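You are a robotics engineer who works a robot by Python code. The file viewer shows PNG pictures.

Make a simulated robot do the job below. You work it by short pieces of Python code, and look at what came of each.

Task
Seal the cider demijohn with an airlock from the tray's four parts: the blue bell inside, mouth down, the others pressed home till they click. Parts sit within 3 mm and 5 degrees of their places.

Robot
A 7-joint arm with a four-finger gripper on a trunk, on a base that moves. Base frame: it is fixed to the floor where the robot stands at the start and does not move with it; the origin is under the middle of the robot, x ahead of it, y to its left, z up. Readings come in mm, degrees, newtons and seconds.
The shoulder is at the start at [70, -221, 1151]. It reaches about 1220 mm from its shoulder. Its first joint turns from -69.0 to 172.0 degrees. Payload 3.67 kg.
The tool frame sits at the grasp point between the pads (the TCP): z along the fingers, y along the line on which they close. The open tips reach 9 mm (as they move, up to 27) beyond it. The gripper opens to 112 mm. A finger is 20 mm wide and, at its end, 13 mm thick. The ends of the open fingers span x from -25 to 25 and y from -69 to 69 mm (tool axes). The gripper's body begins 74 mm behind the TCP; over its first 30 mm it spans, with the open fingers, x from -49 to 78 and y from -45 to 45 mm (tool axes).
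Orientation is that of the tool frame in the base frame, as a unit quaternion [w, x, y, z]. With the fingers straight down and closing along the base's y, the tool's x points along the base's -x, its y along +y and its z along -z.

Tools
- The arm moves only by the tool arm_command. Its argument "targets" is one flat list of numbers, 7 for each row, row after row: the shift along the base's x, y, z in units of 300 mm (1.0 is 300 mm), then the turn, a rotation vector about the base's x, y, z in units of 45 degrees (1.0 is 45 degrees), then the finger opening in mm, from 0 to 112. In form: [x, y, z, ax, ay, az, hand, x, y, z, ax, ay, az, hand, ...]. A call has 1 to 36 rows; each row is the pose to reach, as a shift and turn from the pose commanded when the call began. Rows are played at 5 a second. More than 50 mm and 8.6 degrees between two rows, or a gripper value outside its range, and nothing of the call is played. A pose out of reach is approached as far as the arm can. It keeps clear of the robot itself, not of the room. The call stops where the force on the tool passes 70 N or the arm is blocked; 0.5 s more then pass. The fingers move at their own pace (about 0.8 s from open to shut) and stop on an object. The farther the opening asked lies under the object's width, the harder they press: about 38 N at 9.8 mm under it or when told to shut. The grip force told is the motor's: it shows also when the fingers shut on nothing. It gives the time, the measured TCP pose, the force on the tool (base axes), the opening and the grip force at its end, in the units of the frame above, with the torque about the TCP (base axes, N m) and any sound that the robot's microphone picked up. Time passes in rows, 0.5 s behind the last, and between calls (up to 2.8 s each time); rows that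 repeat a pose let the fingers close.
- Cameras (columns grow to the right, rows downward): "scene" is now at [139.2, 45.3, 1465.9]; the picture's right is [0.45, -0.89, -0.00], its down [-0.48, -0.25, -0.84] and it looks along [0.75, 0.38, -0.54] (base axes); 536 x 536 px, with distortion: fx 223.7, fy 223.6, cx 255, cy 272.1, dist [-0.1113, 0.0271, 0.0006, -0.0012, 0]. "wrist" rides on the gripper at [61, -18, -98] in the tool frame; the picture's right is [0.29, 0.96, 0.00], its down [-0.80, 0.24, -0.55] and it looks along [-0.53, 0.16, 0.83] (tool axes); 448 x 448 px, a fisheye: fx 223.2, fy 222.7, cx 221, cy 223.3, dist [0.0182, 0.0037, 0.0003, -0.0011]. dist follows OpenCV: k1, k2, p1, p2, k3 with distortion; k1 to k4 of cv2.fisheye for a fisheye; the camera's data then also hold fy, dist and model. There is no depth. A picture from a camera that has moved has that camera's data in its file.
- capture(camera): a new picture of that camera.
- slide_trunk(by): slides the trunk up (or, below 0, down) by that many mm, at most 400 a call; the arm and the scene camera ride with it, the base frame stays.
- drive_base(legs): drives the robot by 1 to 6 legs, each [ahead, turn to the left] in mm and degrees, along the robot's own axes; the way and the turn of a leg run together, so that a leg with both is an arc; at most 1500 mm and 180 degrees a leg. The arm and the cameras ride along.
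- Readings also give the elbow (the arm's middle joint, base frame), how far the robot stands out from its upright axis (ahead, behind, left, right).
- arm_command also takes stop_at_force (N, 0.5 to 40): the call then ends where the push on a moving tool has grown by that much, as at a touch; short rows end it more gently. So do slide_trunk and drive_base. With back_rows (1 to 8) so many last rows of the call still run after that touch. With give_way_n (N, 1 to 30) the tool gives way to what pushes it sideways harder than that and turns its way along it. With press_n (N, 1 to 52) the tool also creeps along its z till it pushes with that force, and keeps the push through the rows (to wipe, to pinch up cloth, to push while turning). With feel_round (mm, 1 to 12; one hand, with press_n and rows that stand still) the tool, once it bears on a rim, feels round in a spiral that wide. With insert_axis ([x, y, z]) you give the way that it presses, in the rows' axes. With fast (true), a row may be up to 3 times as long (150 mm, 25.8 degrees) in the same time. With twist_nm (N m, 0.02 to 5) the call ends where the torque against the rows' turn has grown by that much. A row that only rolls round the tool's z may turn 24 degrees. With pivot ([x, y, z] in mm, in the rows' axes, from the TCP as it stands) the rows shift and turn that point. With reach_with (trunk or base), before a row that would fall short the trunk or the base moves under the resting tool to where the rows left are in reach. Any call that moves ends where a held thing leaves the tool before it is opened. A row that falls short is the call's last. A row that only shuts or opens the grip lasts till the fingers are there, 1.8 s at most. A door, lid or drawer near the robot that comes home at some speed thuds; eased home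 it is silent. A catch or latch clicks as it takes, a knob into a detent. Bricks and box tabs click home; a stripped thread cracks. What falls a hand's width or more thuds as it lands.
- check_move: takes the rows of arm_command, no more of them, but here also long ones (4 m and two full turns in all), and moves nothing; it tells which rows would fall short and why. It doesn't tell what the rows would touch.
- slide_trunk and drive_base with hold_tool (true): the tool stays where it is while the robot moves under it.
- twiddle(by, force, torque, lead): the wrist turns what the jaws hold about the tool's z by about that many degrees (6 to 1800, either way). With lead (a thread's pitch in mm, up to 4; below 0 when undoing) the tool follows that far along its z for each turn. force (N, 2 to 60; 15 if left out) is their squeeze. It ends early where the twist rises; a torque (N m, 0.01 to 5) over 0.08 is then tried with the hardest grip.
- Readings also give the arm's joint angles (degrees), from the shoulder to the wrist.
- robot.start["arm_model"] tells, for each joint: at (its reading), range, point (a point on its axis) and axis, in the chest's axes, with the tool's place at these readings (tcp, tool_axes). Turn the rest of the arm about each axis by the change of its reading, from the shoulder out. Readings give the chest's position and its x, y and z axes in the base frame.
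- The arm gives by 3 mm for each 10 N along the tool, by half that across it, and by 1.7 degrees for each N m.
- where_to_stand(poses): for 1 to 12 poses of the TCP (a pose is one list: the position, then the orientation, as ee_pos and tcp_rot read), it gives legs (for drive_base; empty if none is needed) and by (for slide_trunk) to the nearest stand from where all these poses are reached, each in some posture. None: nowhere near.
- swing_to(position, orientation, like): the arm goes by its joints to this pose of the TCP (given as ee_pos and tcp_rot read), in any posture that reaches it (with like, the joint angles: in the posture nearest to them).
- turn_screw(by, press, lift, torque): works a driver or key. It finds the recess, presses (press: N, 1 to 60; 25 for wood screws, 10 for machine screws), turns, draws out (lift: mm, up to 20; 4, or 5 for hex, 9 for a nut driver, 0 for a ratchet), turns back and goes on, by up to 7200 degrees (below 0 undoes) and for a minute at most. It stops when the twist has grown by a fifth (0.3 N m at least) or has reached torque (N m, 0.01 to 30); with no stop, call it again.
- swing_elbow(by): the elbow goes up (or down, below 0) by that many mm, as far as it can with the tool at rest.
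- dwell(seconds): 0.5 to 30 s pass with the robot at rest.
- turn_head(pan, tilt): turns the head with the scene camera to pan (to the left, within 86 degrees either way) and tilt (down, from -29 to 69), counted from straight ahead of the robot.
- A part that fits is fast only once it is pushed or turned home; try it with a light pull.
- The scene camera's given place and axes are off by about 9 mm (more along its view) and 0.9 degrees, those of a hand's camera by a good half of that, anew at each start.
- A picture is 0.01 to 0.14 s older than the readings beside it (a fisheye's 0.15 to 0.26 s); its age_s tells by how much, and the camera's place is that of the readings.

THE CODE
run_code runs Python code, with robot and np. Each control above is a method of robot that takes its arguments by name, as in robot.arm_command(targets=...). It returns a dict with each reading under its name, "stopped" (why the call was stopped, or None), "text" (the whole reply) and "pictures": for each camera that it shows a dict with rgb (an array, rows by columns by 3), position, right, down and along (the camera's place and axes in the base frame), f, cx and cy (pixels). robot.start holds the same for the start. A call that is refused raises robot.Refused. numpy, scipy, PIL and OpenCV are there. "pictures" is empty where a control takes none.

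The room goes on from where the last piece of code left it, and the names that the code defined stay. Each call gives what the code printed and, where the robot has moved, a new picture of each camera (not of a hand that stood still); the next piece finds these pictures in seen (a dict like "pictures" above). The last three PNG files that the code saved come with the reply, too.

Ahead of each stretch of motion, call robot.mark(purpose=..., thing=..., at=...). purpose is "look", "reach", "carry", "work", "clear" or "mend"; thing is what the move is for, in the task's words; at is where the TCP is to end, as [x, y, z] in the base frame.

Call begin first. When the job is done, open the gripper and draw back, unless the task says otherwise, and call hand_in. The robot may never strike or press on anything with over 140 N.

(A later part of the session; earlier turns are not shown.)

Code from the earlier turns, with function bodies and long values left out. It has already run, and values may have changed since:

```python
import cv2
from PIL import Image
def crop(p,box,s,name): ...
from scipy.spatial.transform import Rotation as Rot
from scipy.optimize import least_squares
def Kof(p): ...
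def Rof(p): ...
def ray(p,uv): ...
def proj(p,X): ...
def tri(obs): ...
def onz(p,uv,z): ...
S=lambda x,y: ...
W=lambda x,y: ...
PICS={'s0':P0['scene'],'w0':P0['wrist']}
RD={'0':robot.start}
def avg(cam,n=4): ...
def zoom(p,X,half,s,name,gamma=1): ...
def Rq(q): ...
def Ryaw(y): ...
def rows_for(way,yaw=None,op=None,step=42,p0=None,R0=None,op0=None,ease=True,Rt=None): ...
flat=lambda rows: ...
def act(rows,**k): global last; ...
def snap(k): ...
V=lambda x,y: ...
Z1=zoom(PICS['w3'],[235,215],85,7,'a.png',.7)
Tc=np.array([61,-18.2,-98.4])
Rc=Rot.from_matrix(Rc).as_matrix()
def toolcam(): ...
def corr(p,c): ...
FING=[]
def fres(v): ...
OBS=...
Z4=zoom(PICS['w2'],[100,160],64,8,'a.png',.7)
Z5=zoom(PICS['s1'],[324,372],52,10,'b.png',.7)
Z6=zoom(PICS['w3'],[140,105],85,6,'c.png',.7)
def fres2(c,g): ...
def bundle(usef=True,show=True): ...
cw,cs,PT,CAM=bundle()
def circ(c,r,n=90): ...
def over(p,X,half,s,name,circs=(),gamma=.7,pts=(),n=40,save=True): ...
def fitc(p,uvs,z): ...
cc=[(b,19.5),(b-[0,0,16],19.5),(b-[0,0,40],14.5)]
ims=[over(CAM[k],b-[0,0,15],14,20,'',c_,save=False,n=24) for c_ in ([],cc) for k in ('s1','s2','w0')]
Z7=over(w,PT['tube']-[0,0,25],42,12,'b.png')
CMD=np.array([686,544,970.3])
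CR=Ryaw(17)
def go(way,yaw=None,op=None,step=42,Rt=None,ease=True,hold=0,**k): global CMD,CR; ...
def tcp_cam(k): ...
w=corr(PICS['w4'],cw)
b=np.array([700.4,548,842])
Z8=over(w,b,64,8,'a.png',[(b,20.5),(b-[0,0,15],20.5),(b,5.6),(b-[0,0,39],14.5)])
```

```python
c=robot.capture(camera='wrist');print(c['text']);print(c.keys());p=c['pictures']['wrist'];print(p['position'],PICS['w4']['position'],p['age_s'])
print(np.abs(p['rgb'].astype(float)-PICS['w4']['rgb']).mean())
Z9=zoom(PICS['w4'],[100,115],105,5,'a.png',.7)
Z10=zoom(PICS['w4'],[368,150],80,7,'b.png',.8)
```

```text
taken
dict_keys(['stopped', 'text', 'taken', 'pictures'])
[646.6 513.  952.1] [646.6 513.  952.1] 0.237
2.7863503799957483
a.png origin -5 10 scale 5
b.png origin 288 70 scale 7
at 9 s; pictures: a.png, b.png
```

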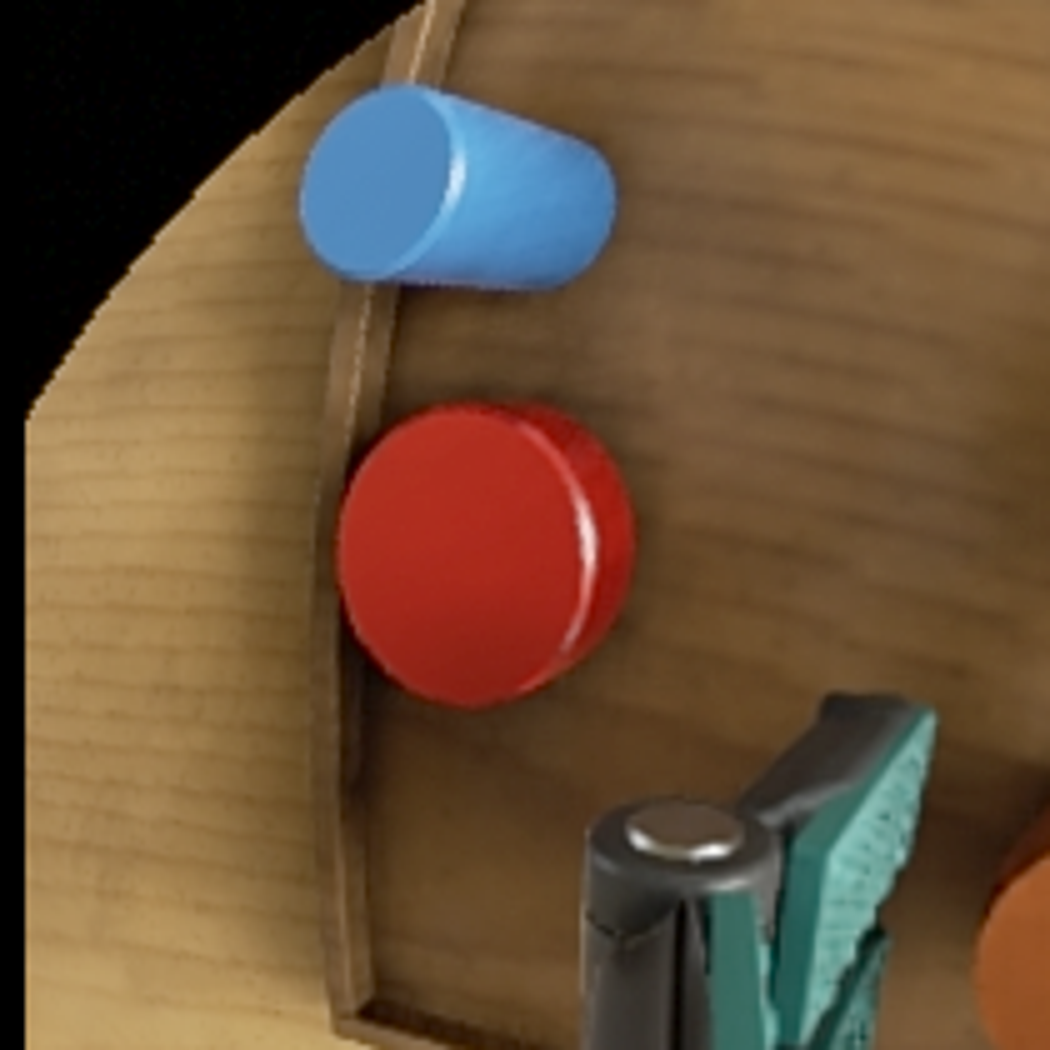

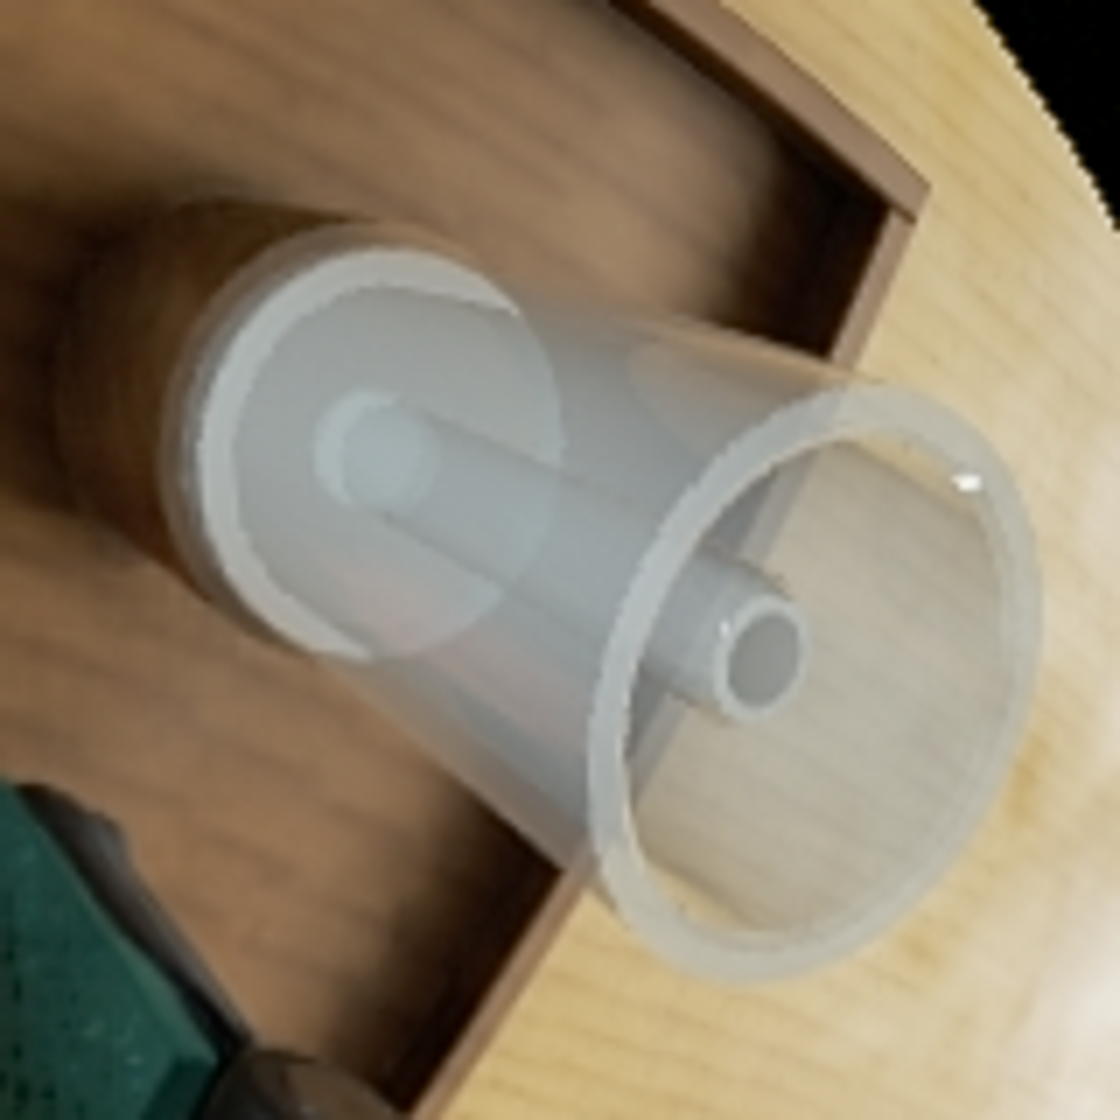

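```python
def cen(k,uvs,z):
    p=corr(PICS[k],cw);c,r_,e=fitc(p,uvs,z);print(k,c,r_,e);return (k,tuple(proj(p,[c[0],c[1],z])))
E={}
E['bung4']=[Z8(*u) for u in [(238,455),(770,470),(500,229),(510,686),(300,303),(330,628),(700,612)]]
E['bell4']=[Z9(*u) for u in [(300,205),(466,165),(405,84),(365,279),(335,122),(430,245)]]
E['lid4']=[Z9(*u) for u in [(338,555),(598,555),(470,402),(470,708),(375,450),(565,660)]]
E['rim4']=[Z10(*u) for u in [(587,760),(1042,600),(870,381),(755,981),(680,500),(965,865),(985,435),(635,915)]]
E['rim3']=[Z7(*u) for u in [(386,580),(890,590),(640,325),(630,838),(460,400),(815,765),(460,765),(815,405)]]
E['floor4']=[Z10(*u) for u in [(197,470),(564,440),(390,249),(360,661),(260,310),(515,310)]]
E['floor3']=[Z7(*u) for u in [(222,455),(626,440),(425,252),(425,652),(285,308)]]
OBS['bung'][3]=cen('w3',[Z1(350,260),Z1(616,255),Z1(485,384),Z1(480,137)],841)
OBS['bung']+=[cen('w4',E['bung4'],841)]
OBS['bell']+=[cen('w4',E['bell4'],843)]
OBS['lid']+=[cen('w4',E['lid4'],817)]
OBS['tube']+=[('w4',Z10(761,657))]
OBS['rim']=[cen('w3',E['rim3'],895),cen('w4',E['rim4'],895)]
OBS['floor']=[cen('w3',E['floor3'],838),cen('w4',E['floor4'],838)]
OBS['tray3']+=[('w4',Z10(933,187))];OBS['tray2']+=[('w4',Z9(330,1034))]
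import inspect
def bundle(usef=True,show=True,se=1.1):
    names=list(OBS);keys=sorted({k for n in names for k,_ in OBS[n]})
    X0=np.array([tri([(PICS[k],u) for k,u in OBS[n]])[0] for n in names])
    def un(v): return v[:6],v[6:12],v[12:21],v[21:21+6*len(keys)].reshape(-1,6),v[21+6*len(keys):].reshape(-1,3)
    def cams(v):
        cw,cs,g,e,X=un(v);return {k:corr(PICS[k],(cw if k[0]=='w' else cs)+e[i]) for i,k in enumerate(keys)}
    def ores(v):
        C=cams(v);X=un(v)[4]
        return np.concatenate([(proj(C[k],X[i])-u)/(.6 if n.startswith('tray') else .3) for i,n in enumerate(names) for k,u in OBS[n]])
    def F(v):
        cw,cs,g,e,X=un(v);D=dict(zip(names,X))
        return np.r_[ores(v),fres2(cw,g) if usef else [],cw[:3]/[3,3,5],cw[3:]/.5,cs[:3]/[5,5,8],cs[3:]/.7,(e/[se,se,se,.1,.1,.1]).ravel(),(g-[9,23,45,0,0,0,0,0,0])/[.5,5,10,.7,.4,1.5,.4,.5,.5],(D['tray1'][2]-D['tray2'][2])/.7,(D['tray1'][2]-D['tray3'][2])/.7]
    f=least_squares(F,np.r_[np.zeros(12),9,23,45,np.zeros(6),np.zeros(6*len(keys)),X0.ravel()],loss='soft_l1',f_scale=1.5)
    sd=un(np.sqrt(np.diag(np.linalg.inv(f.jac.T@f.jac))));cw,cs,g,e,X=un(f.x)
    if show:
        print('cw',cw,sd[0]);print('cs',cs);print('g',g,'rms',np.sqrt(np.mean(ores(f.x)**2)),np.sqrt(np.mean(np.array(fres2(cw,g))**2)))
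        for i,n in enumerate(names): print(n,X[i].round(1),sd[4][i].round(1))
    return cw,cs,dict(zip(names,X)),cams(f.x)
cw,cs,PT,CAM=bundle()
def toolpose(p):
    t=corr(toolcam(),cw);R=Rof(p)@Rof(t).T;return p['position']-R@t['position'],R
for k in ('w3','w4'):
    o,R=toolpose(CAM[k]);print(k,o,(Rot.from_matrix(R)*CR.inv()).as_rotvec(degrees=True),R.T@(PT['bung']-o))
for n in E: print(n,fitc(CAM['w'+n[-1]],E[n],PT[n[:-1]][2]))
b=PT['bung']
Z8=over(CAM['w4'],b,64,8,'a.png',[(b,20.3),(b-[0,0,15],20.3),(b,6.5),(b-[0,0,39],14.5)])
```

```text
w3 [701.19 548.35] 20.6 0.05
w4 [698.42 545.9 ] 19.64 0.18
w4 [657.86 424.92] 10.94 0.18
w4 [703.1 440.6] 21.28 0.15
w3 [621.86 580.9 ] 18.4 0.32
w4 [622.58 574.85] 16.82 0.4
w3 [622.02 581.14] 18.32 0.14
w4 [622.24 577.62] 17.51 0.07
cw [-1.525 -0.855 -5.121 -0.083 -0.427  0.661] [0.318 0.514 0.838 0.17  0.129 0.092]
cs [  6.386  -1.18  -14.779   0.14    0.212  -0.522]
g [ 9.041 24.043 43.892  0.24  -0.231  2.3   -0.629  0.049  0.262] rms 0.6099896776372772 0.8128479514107277
bung [700.6 547.6 839.4] [1.6 1.2 2.3]
bell [658.7 422.1 841.7] [1.3 1.  1.7]
lid [705.3 438.7 815.4] [1.5 1.  1.9]
tube [621.6 580.2 885.7] [1.1 1.2 1.7]
tray1 [613.3 380.1 809.3] [1.4 1.1 1.9]
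tray2 [804.2 434.6 809.5] [2.1 1.2 1.9]
tray3 [540.1 629.3 809.6] [1.3 1.4 1.9]
neck [1009.1  280.9 1055.3] [12.2  2.9  7.3]
rim [621.5 580.4 893. ] [1.1 1.2 1.7]
floor [621.7 580.6 836.1] [1.3 1.4 2.4]
w3 [686.086 544.344 967.875] [-0.055 -0.075  0.256] [-14.69   -1.015 128.485]
w4 [699.97  548.838 856.001] [-0.144 -0.066  0.346] [-0.214 -1.313 16.599]
bung4 (array([700.65, 547.58]), np.float64(20.3), np.float64(0.19))
bell4 (array([658.71, 422.14]), np.float64(11.37), np.float64(0.18))
lid4 (array([705.21, 438.76]), np.float64(21.96), np.float64(0.15))
rim4 (array([621.43, 580.36]), np.float64(18.08), np.float64(0.4))
rim3 (array([621.48, 580.4 ]), np.float64(18.41), np.float64(0.31))
floor4 (array([621.72, 580.62]), np.float64(18.17), np.float64(0.07))
floor3 (array([621.49, 580.46]), np.float64(18.32), np.float64(0.14))
at 9 s; pictures: a.png
```

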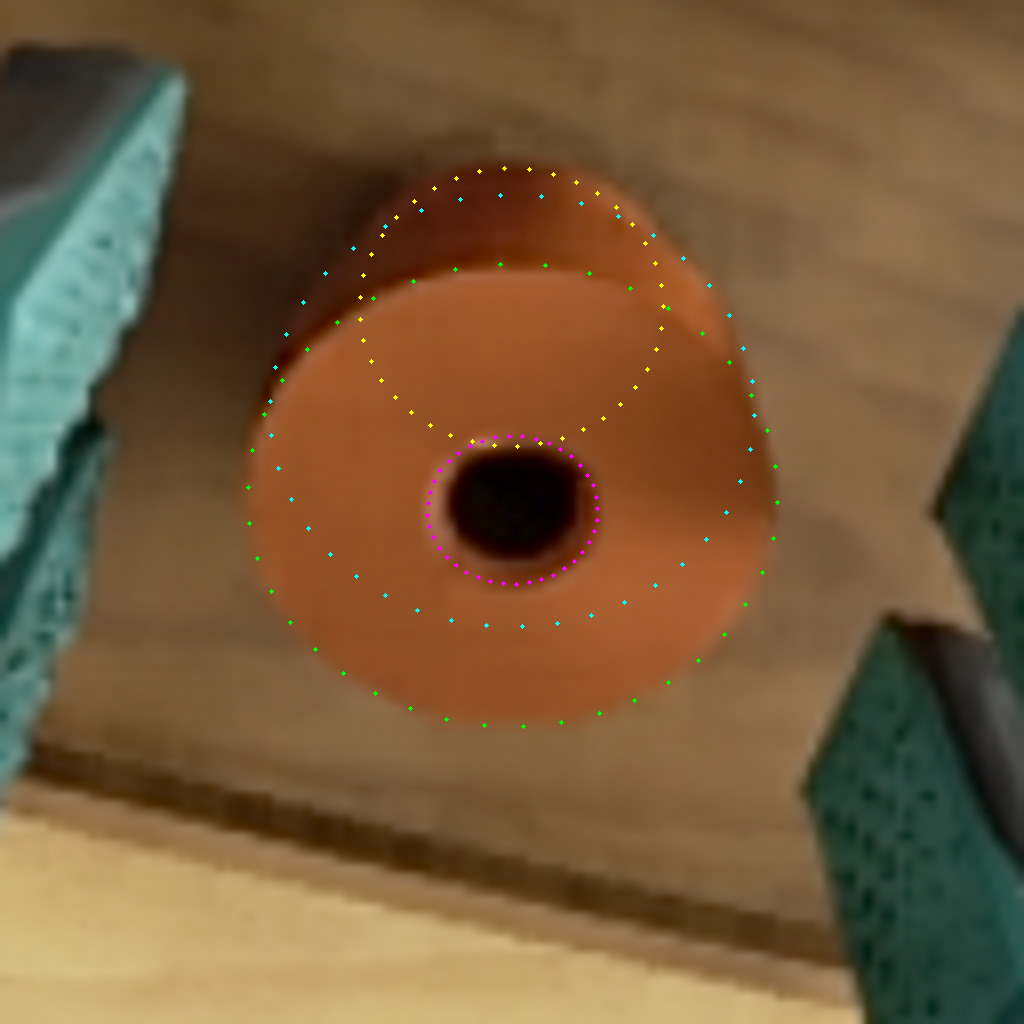

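```python
tgt=CMD+CR.apply([0,-1.1,1.0])
robot.mark(purpose='reach',thing='bung',at=list(tgt))
go([tgt],op=26,hold=3)
snap('5')
TC=lambda k:dict(corr(toolcam(),cw),rgb=PICS['w'+k]['rgb'])
Z=over(TC('5'),[0,0,15],75,7,'a.png',[([0,0,15.6],20.3),([0,0,15.6],6.5),([0,0,55],15)],pts=[[x,s*20.3,26.7] for x in (25,5,-5,-25) for s in (1,-1)])
```

```text
t: 9.4
ee_pos: [700.8, 548.0, 855.2]
tcp_rot: [0.002, -0.147, 0.989, -0.001]
wrist_force: [0.5, -0.7, 1.6]
mean force: [0.44, -0.78, 1.54]
torque: [-0.05, -0.04, -0.04]
opening: 36.1
grip_force: 35.2
joint angles: [99.8, 26.0, 69.5, 106.8, 93.9, 72.3, -76.5]
joints allow a turn about the tool's z of: [250.0, -90.0]
at 9 s; pictures: scene, wrist, w.png, a.png
```

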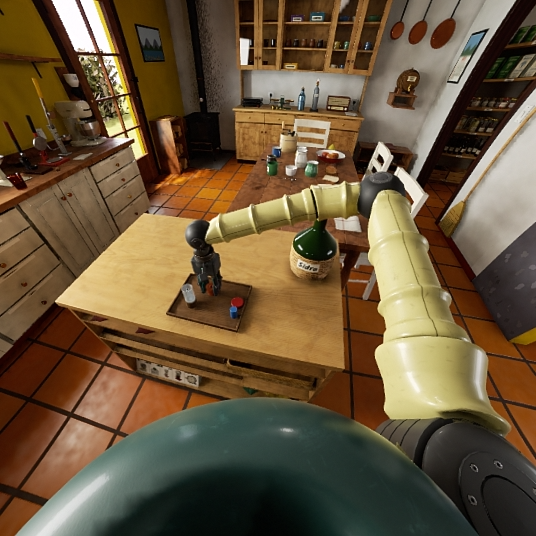

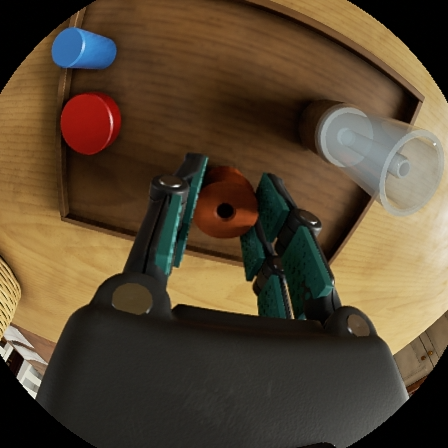

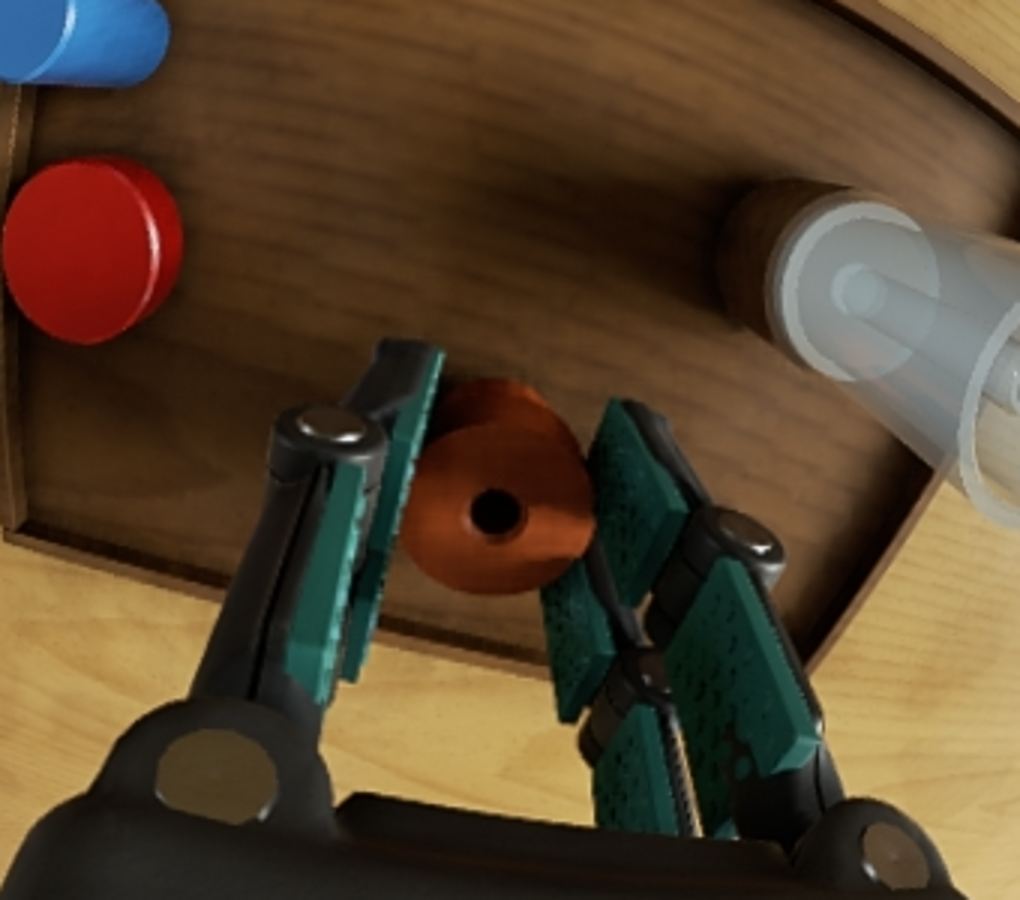

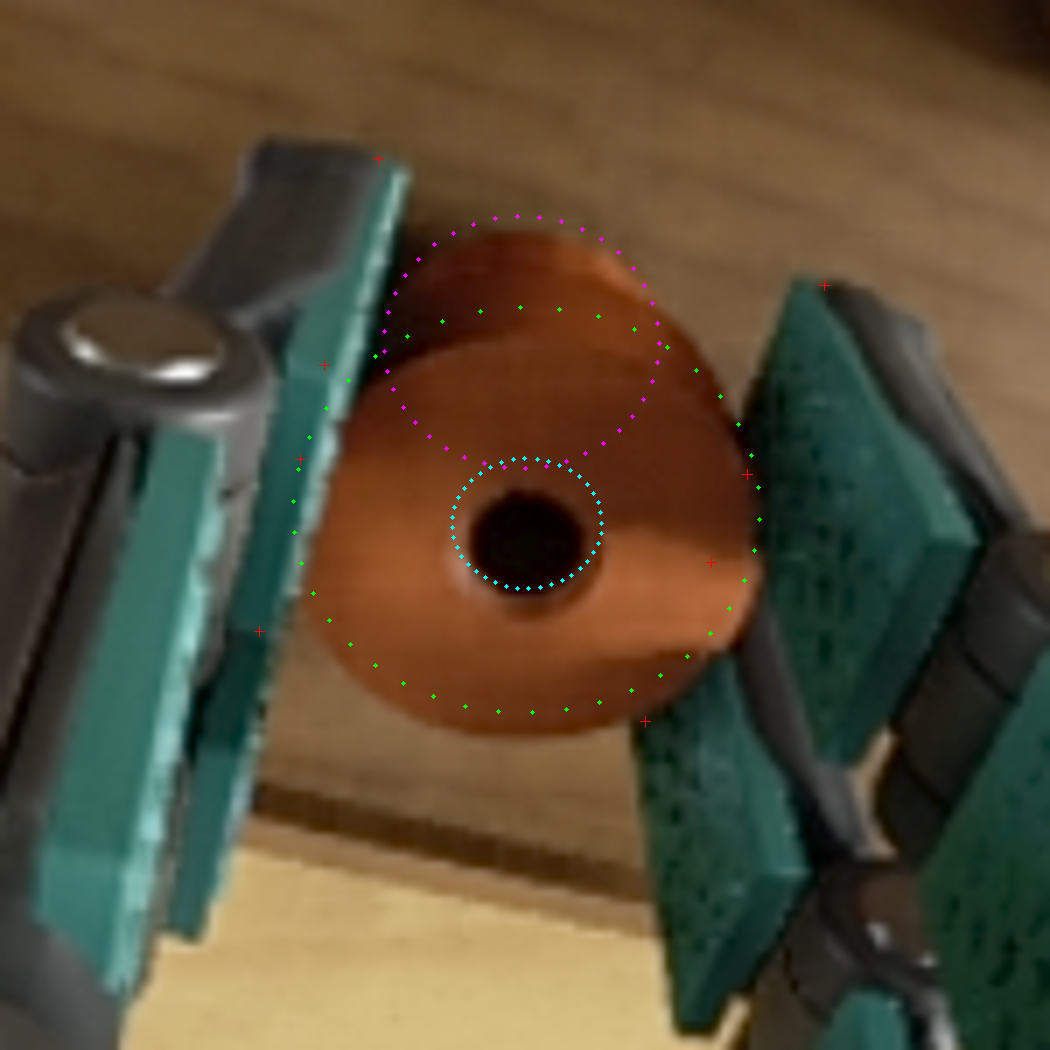

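```python
from scipy.ndimage import map_coordinates,gaussian_filter
def edges(p,c,r_,angs=None,rng=2.5,n=72,thr=2):
    P=circ(c,r_,n);P2=circ(c,r_+.1,n);u=proj(p,P);nn=proj(p,P2)-u
    tt=np.roll(u,-1,0)-np.roll(u,1,0);n2=np.c_[tt[:,1],-tt[:,0]];n2*=np.sign((n2*nn).sum(1))[:,None];n2/=np.linalg.norm(n2,axis=1)[:,None]
    im=255*(p['rgb']/255.)**.8;s=np.arange(-rng-1,rng+1.01,.1);out=[]
    for i in range(n):
        if angs is not None and not any((i*360/n-a)%360<=(b-a)%360 for a,b in angs): continue
        q=u[i]+s[:,None]*n2[i];v=np.stack([map_coordinates(im[...,k],[q[:,1],q[:,0]],order=1) for k in range(3)],1)
        g=np.linalg.norm(gaussian_filter(v,(6,0),order=(1,0),mode='nearest'),axis=1)*10;g=g[10:-10];j=g.argmax()
        if 0<j<len(g)-1 and g[j]>thr: out.append(q[10+j])
    return np.array(out)
def autoc(p,c,r_,angs=None,rng=2.5,fixr=False):
    c=np.array(c,float)
    for it in range(3):
        e=edges(p,c,r_,angs,rng if it==0 else 1.5);P=onz(p,e,c[2])[:,:2]
        r0=r_;f=least_squares(lambda v:np.r_[np.linalg.norm(P-v[:2],axis=1)-(r0 if fixr else v[2]),(v[2]-r0)*1e-3],[c[0],c[1],r_],loss='cauchy',f_scale=.2)
        c[:2]=f.x[:2];r_=f.x[2]
    return c,r_,len(e),np.median(np.abs(f.fun))
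def track(a,b,uv,win=21,guess=None):
    g=lambda k:cv2.cvtColor(PICS[k]['rgb'],cv2.COLOR_RGB2GRAY)
    q,st,_=cv2.calcOpticalFlowPyrLK(g(a),g(b),np.float32([uv]).reshape(-1,1,2),None,winSize=(win,win),maxLevel=2);return tuple(q.ravel().astype(float))
for n in ('tube','tray2','tray3'):
    u=dict(OBS[n])['w4'];v=track('w4','w5',u,15);print(n,np.array(u),np.array(v));OBS[n].append(('w5',v))
p=corr(PICS['w5'],cw)
for n,r_,g in (('lid',21.96,(87.5,123.5)),('bell',11.4,(68,47)),('bung',20.3,(225.3,211.5))):
    c0=onz(p,g,PT[n][2]);o=autoc(p,c0,r_);print(n,c0,o);OBS[n].append(('w5',tuple(proj(p,o[0]))))
    for k in ('w3','w4'):
        o=autoc(CAM[k],PT[n],r_);print('  ',k,o)
        OBS[n]=[(kk,(tuple(proj(CAM[k],o[0])) if kk==k else u)) for kk,u in OBS[n]]
cw,cs,PT,CAM=bundle(se=1.3)
for k in ('w3','w4','w5'):
    o,R=toolpose(CAM[k]);print(k,o,tcp_cam(k[1])[0],(Rot.from_matrix(R)*CR.inv()).as_rotvec(degrees=True),R.T@(PT['bung']-o))
t=TC('5')
for x,s,u in [(25,1,(797,278)),(-25,1,(630,722)),(25,-1,(411,166))]:
    d=ray(t,Z(*u));print(x,s,t['position']+d*(x*.99-t['position'][0])/d[0])
```

```text
tube [396.214 163.357] [403.252 168.356]
tray2 [ 60.5 216.3] [ 59.96  219.947]
tray3 [420.786  96.214] [424.831  97.064]
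lid [703.816 438.296 815.358] (array([705.188, 436.318, 815.358]), np.float64(22.379800597572473), 71, np.float64(0.09832584230597163))
   w3 (array([705.223, 438.923, 815.358]), np.float64(21.91951476590008), 72, np.float64(0.14966798378029367))
   w4 (array([705.353, 438.516, 815.358]), np.float64(21.814889587868922), 70, np.float64(0.09114352424141359))
bell [657.305 419.589 841.654] (array([657.399, 418.976, 841.654]), np.float64(11.867571383264163), 69, np.float64(0.07167680735533555))
   w3 (array([658.948, 421.204, 841.654]), np.float64(10.626933914140851), 64, np.float64(0.11527896282067651))
   w4 (array([658.704, 422.116, 841.654]), np.float64(11.493563960293407), 69, np.float64(0.07532054813570088))
bung [700.722 548.74  839.406] (array([701.05 , 548.495, 839.406]), np.float64(20.77178854253118), 68, np.float64(0.15125622855724785))
   w3 (array([700.598, 547.411, 839.406]), np.float64(20.331108428114664), 67, np.float64(0.13053335442989322))
   w4 (array([700.728, 547.585, 839.406]), np.float64(20.23321549519083), 71, np.float64(0.0958812192847649))
cw [-1.511 -0.795 -5.205 -0.06  -0.432  0.661] [0.319 0.498 0.839 0.162 0.129 0.092]
cs [  5.646  -0.663 -14.411   0.216   0.227  -0.542]
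g [ 9.039 24.055 43.937  0.262 -0.226  2.319 -0.627  0.062  0.268] rms 0.6364830794234326 0.8140481881653006
bung [698.9 546.7 842.8] [1.4 1.1 2.3]
bell [657.7 421.8 843.6] [1.1 0.9 1.7]
lid [703.9 438.7 818.1] [1.3 0.9 1.8]
tube [620.7 579.6 887.4] [1.  1.1 1.6]
tray1 [612.4 380.4 811.7] [1.3 1.1 1.8]
tray2 [802.4 434.4 812. ] [1.9 1.1 1.9]
tray3 [539.5 628.4 812.1] [1.1 1.3 1.8]
neck [1005.7  281.  1057.5] [12.1  2.9  7.2]
rim [620.6 579.7 894.8] [1.  1.2 1.7]
floor [620.8 579.9 838.1] [1.1 1.4 2.4]
w3 [685.195 544.052 968.582] [686.207 544.77  969.943] [-0.063 -0.08   0.225] [-13.78   -1.399 125.801]
w4 [699.053 548.402 857.466] [699.557 548.381 853.72 ] [-0.128 -0.079  0.35 ] [ 0.63  -1.596 14.673]
w5 [698.979 546.923 853.531] [698.282 546.821 855.422] [-0.147 -0.166  0.021] [ 0.129 -0.209 10.734]
25 1 [24.75  17.835 27.184]
-25 1 [-24.75   18.491  25.58 ]
25 -1 [ 24.75  -17.45   28.096]
at 9 s; pictures: none, as the robot has not moved
```

```python
b=PT['bung']
ims=[]
for k in ('w4','w5'):
    p=dict(CAM[k]);a=p['rgb'].astype(float)
    g=np.log(a[...,0]+10);g=g-gaussian_filter(g,3);g=np.clip(128+g*700,0,255).astype(np.uint8)
    q=dict(p,rgb=np.dstack([g]*3))
    ims.append(np.hstack([over(p,b-[0,0,16],42,8,'',gamma=.5,save=False),over(q,b-[0,0,16],42,8,'',[(b-[0,0,12],20)],gamma=1,save=False,n=24)]))
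Image.fromarray(np.vstack(ims)).save('a.png')
over(CAM['w3'],b-[0,0,6],26,18,'b.png',[(b,20),(b-[0,0,12],20),(b-[0,0,38],15)],gamma=.6,n=24)
```

```text
at 9 s; pictures: a.png, b.png
```

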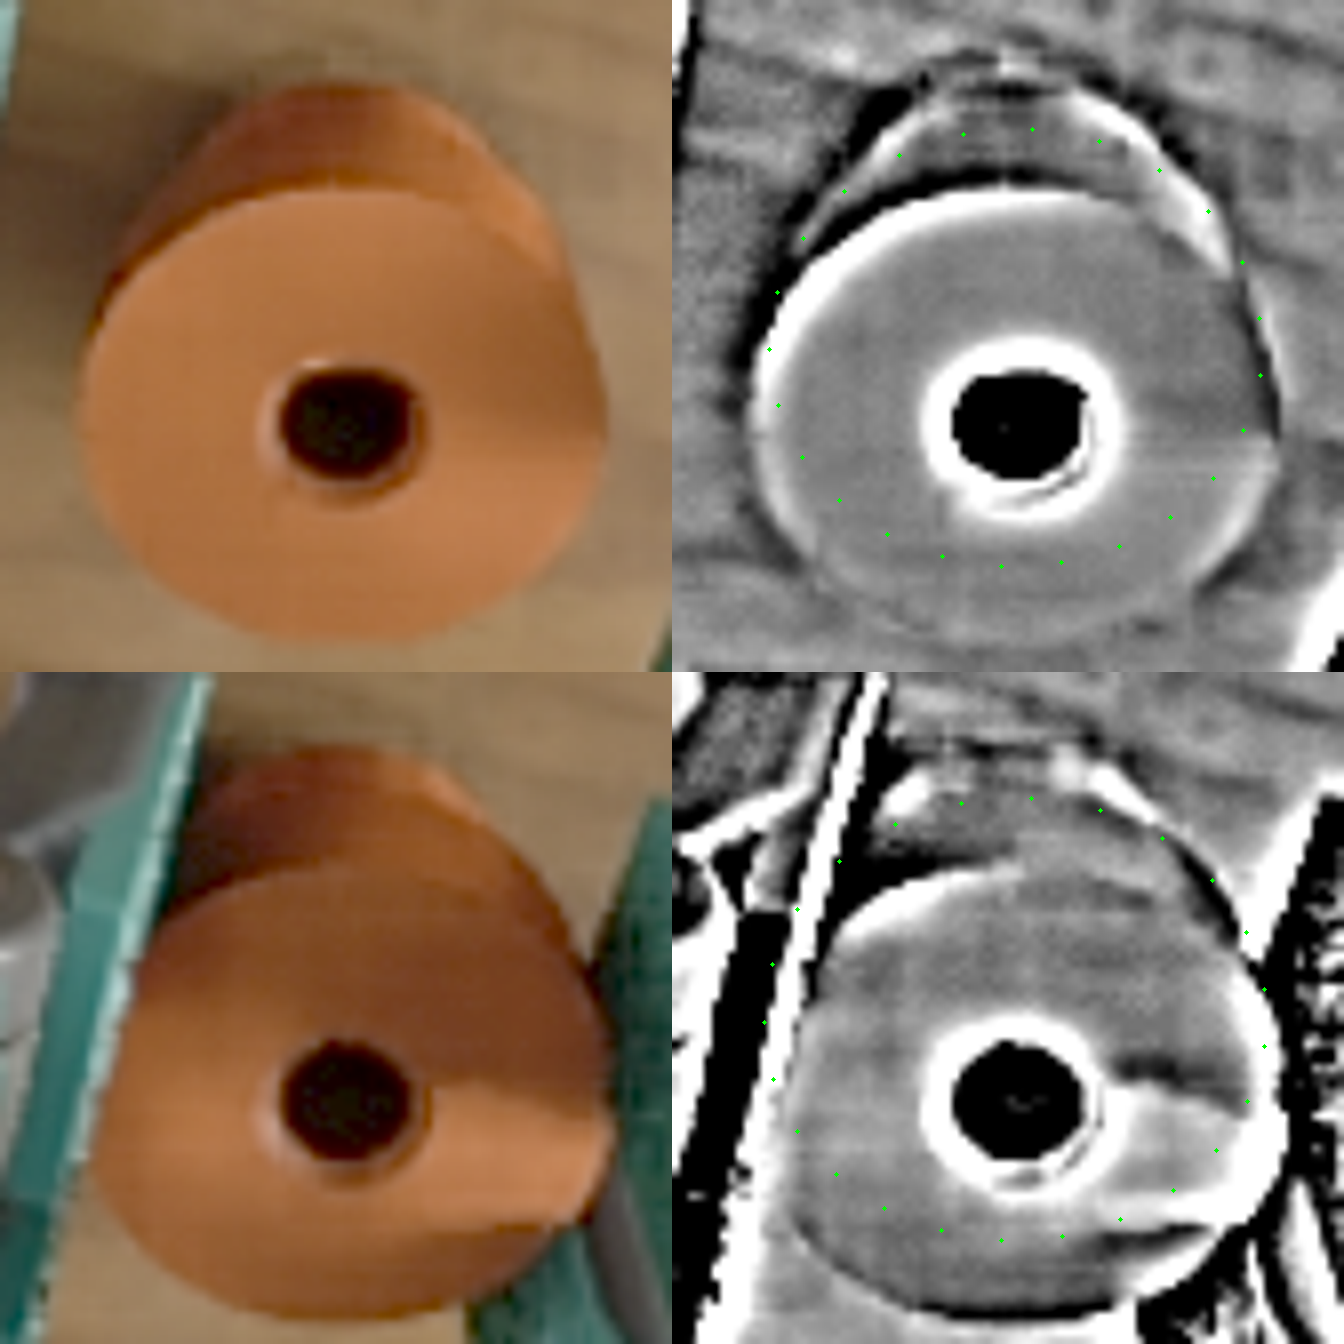

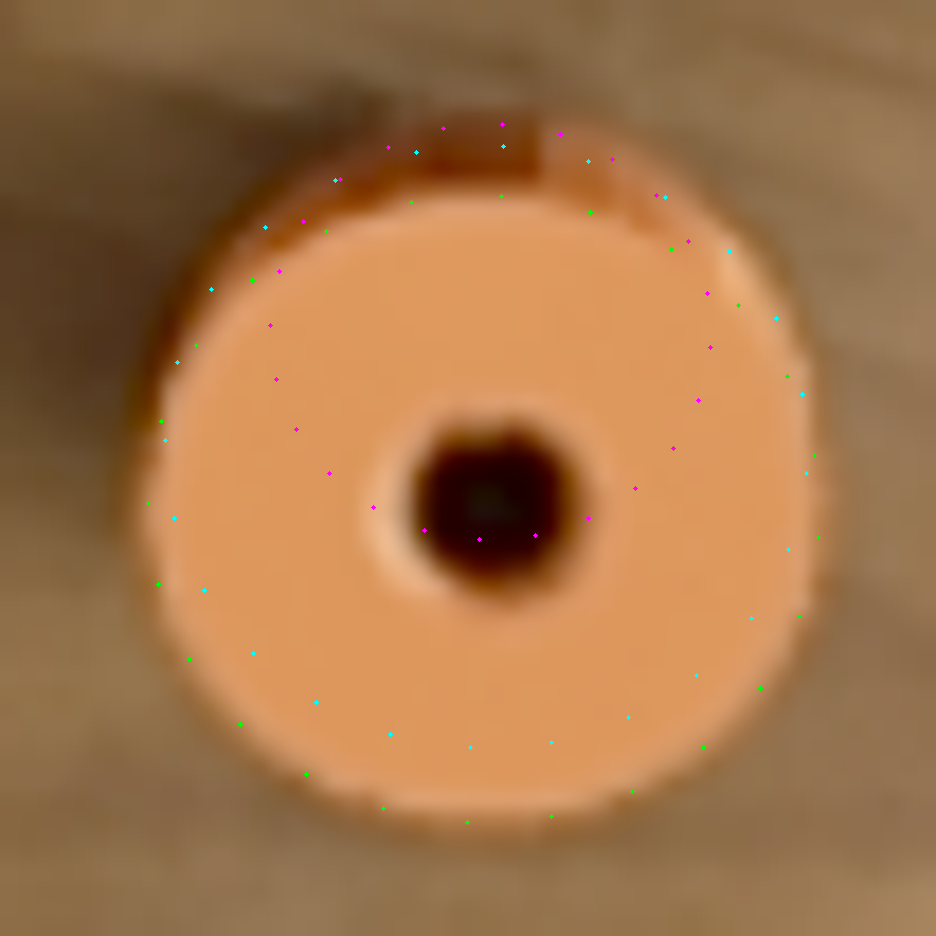

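```python
robot.mark(purpose='mend',thing='bung',at=list(CMD+[0,0,5]))
act([[0,0,0,0,0,0,46],[0,0,5/300,0,0,0,46],[0,0,5/300,0,0,0,46],[0,0,5/300,0,0,0,24],[0,0,5/300,0,0,0,24]]);CMD=CMD+[0,0,5]
snap('6');print(tcp_cam('6'))
t=TC('6')
for z in (14,15.7,17): print(autoc(t,[0,0,z],20))
print(autoc(TC('5'),[0,0,10.7],20))
Z=over(t,[0,0,15],75,7,'a.png',[([0,0,15.7],20),([0,0,15.7],6.5),([0,0,54],15.5)])
```

```text
t: 11.1
ee_pos: [701.1, 547.9, 858.5]
tcp_rot: [0.001, -0.147, 0.989, 0.0]
wrist_force: [-0.2, 0.3, -0.4]
mean force: [0.08, -0.07, 0.43]
torque: [0.02, -0.04, 0.01]
opening: 36.1
grip_force: 37.6
joint angles: [100.1, 26.0, 69.7, 106.8, 94.3, 72.5, -76.5]
joints allow a turn about the tool's z of: [250.0, -90.0]
(array([699.515, 547.766, 858.747]), array([-0.043, -0.079, -0.108]), array([ 0.017, -0.113, -0.091]))
(array([ 0.421, -0.303, 14.   ]), np.float64(19.660503201083074), 68, np.float64(0.15465490484443833))
(array([-0.509,  0.005, 15.7  ]), np.float64(19.948294477863968), 68, np.float64(0.14496156580676))
(array([-1.215,  0.23 , 17.   ]), np.float64(20.166284499982446), 68, np.float64(0.15119749944134497))
(array([-0.081, -0.089, 10.7  ]), np.float64(19.841477710542872), 68, np.float64(0.1447862182912516))
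at 11 s; pictures: scene, wrist, w.png, a.png
```

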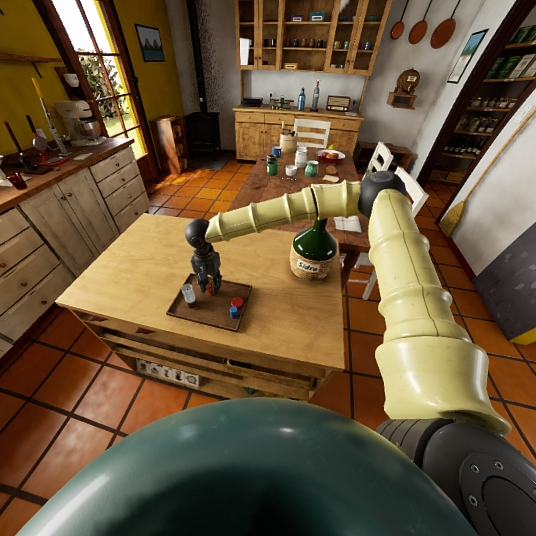

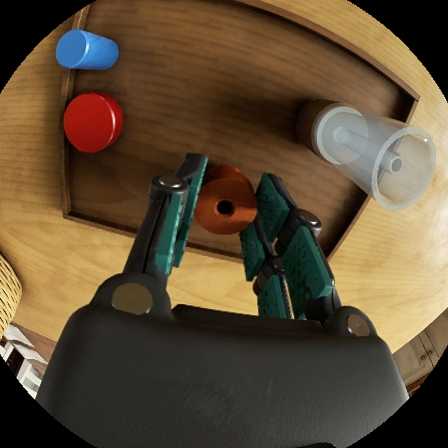

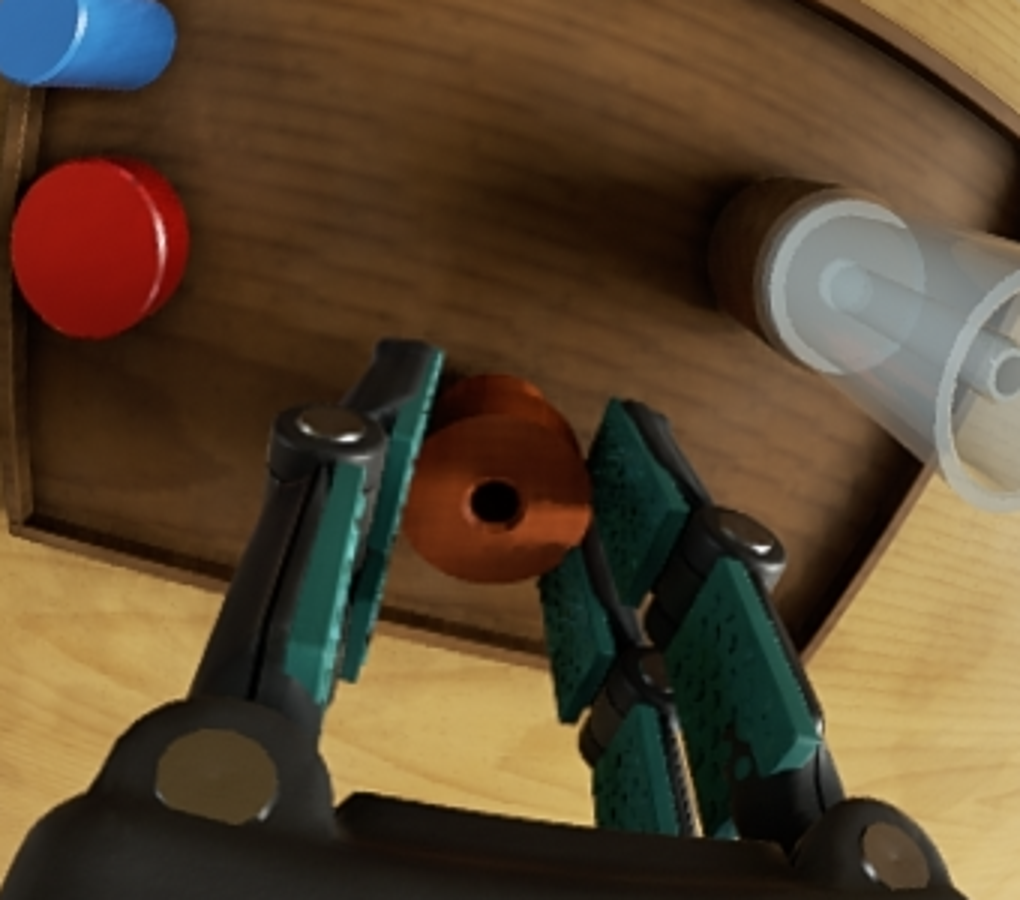

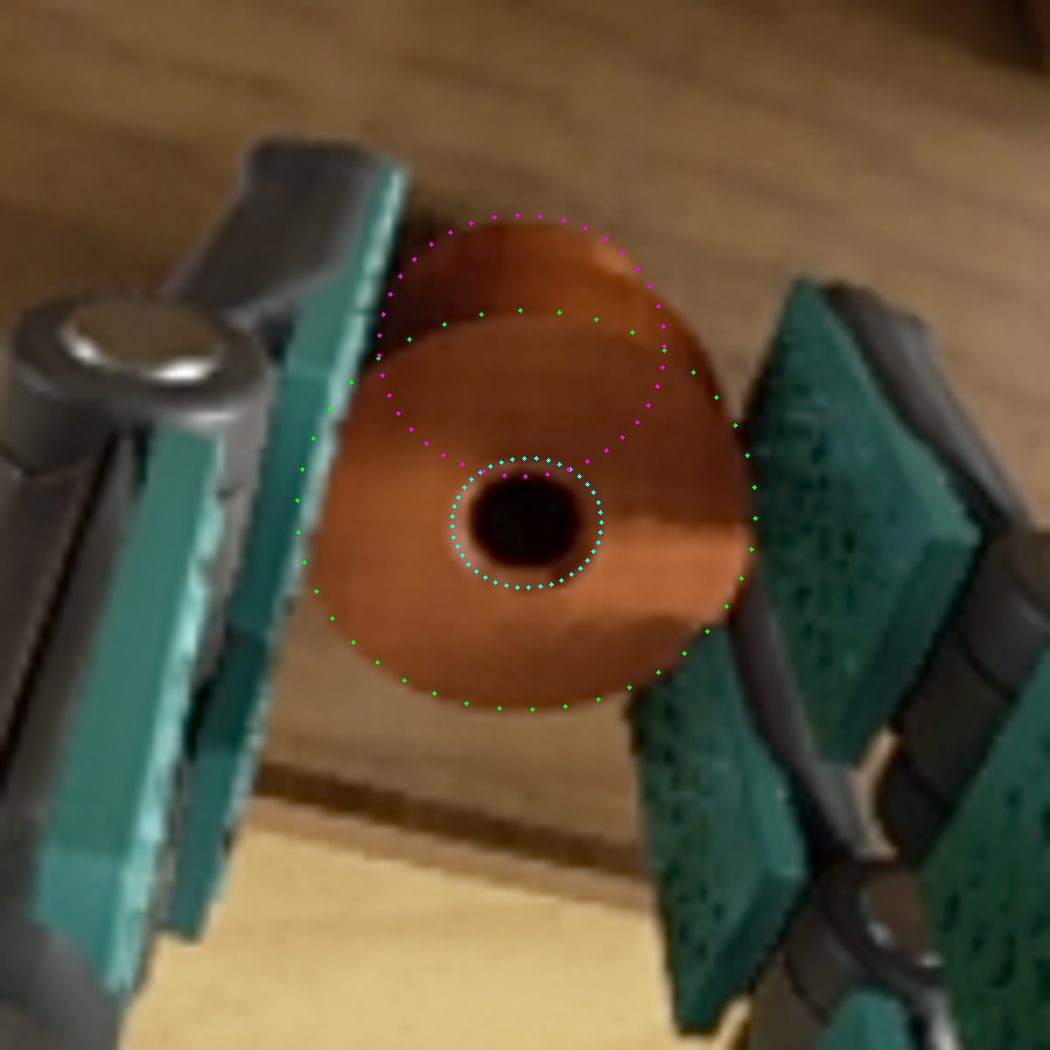

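```python
def rows_for(way,yaw=None,op=None,step=42,p0=None,R0=None,ease=True,Rt=None):
    pts=np.array([p0]+[np.array(w,float) for w in way])
    if len(pts)>2:
        out=[pts[0]]
        for i in range(1,len(pts)-1):
            a,b,c=pts[i-1],pts[i],pts[i+1]
            d=min(50,.45*np.linalg.norm(a-b),.45*np.linalg.norm(c-b))
            A=b+(a-b)/np.linalg.norm(a-b)*d;C=b+(c-b)/np.linalg.norm(c-b)*d
            out+=[(1-t)**2*A+2*t*(1-t)*b+t*t*C for t in np.linspace(0,1,12)]
        pts=np.array(out+[pts[-1]])
    s=np.r_[0,np.cumsum(np.linalg.norm(np.diff(pts,axis=0),axis=1))]
    if Rt is None and yaw is not None: Rt=Ryaw(yaw)
    rv=np.zeros(3) if Rt is None else (Rt*R0.inv()).as_rotvec(degrees=True)
    n=1
    while True:
        w=np.array([min(1,(i+1)/2.5,[.05,.3,.65,1][min(3,n-1-i)]) for i in range(n)]) if ease else np.ones(n); w=w/w.sum()
        if w.max()*s[-1]<=step and w.max()*np.linalg.norm(rv)<=8: break
        n+=1
    rows=[]
    for t in np.cumsum(w):
        p=np.array([np.interp(t*s[-1],s,pts[:,k]) for k in range(3)])
        rows.append(list((p-p0)/300)+list(rv*t/45)+[op])
    return rows
N=PT['neck'];T=np.array([972,365,1165.])
print(proj(t,CR.inv().apply(N-T)))
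robot.mark(purpose='carry',thing='bung',at=list(T))
go([[701,547,1010],[850,450,1165],T],op=24,step=46)
snap('7');print(tcp_cam('7'))
Z=over(corr(PICS['w7'],cw),N,45,11,'a.png',gamma=.5)
```

```text
[133.627 147.65 ]
t: 15.0
ee_pos: [972.5, 365.3, 1164.3]
tcp_rot: [0.001, -0.147, 0.989, 0.0]
wrist_force: [0.4, -0.4, -0.6]
torque: [0.02, 0.03, 0.03]
opening: 36.1
grip_force: 37.9
joint angles: [117.7, 50.4, 77.7, 95.1, 108.0, 97.8, -111.0]
joints allow a turn about the tool's z of: [320.0, -60.0]
(array([ 973.914,  364.546, 1165.15 ]), array([-0.146, -0.043, -0.045]), array([ 0.017, -0.113, -0.091]))
at 15 s; pictures: scene, wrist, w.png, a.png
```

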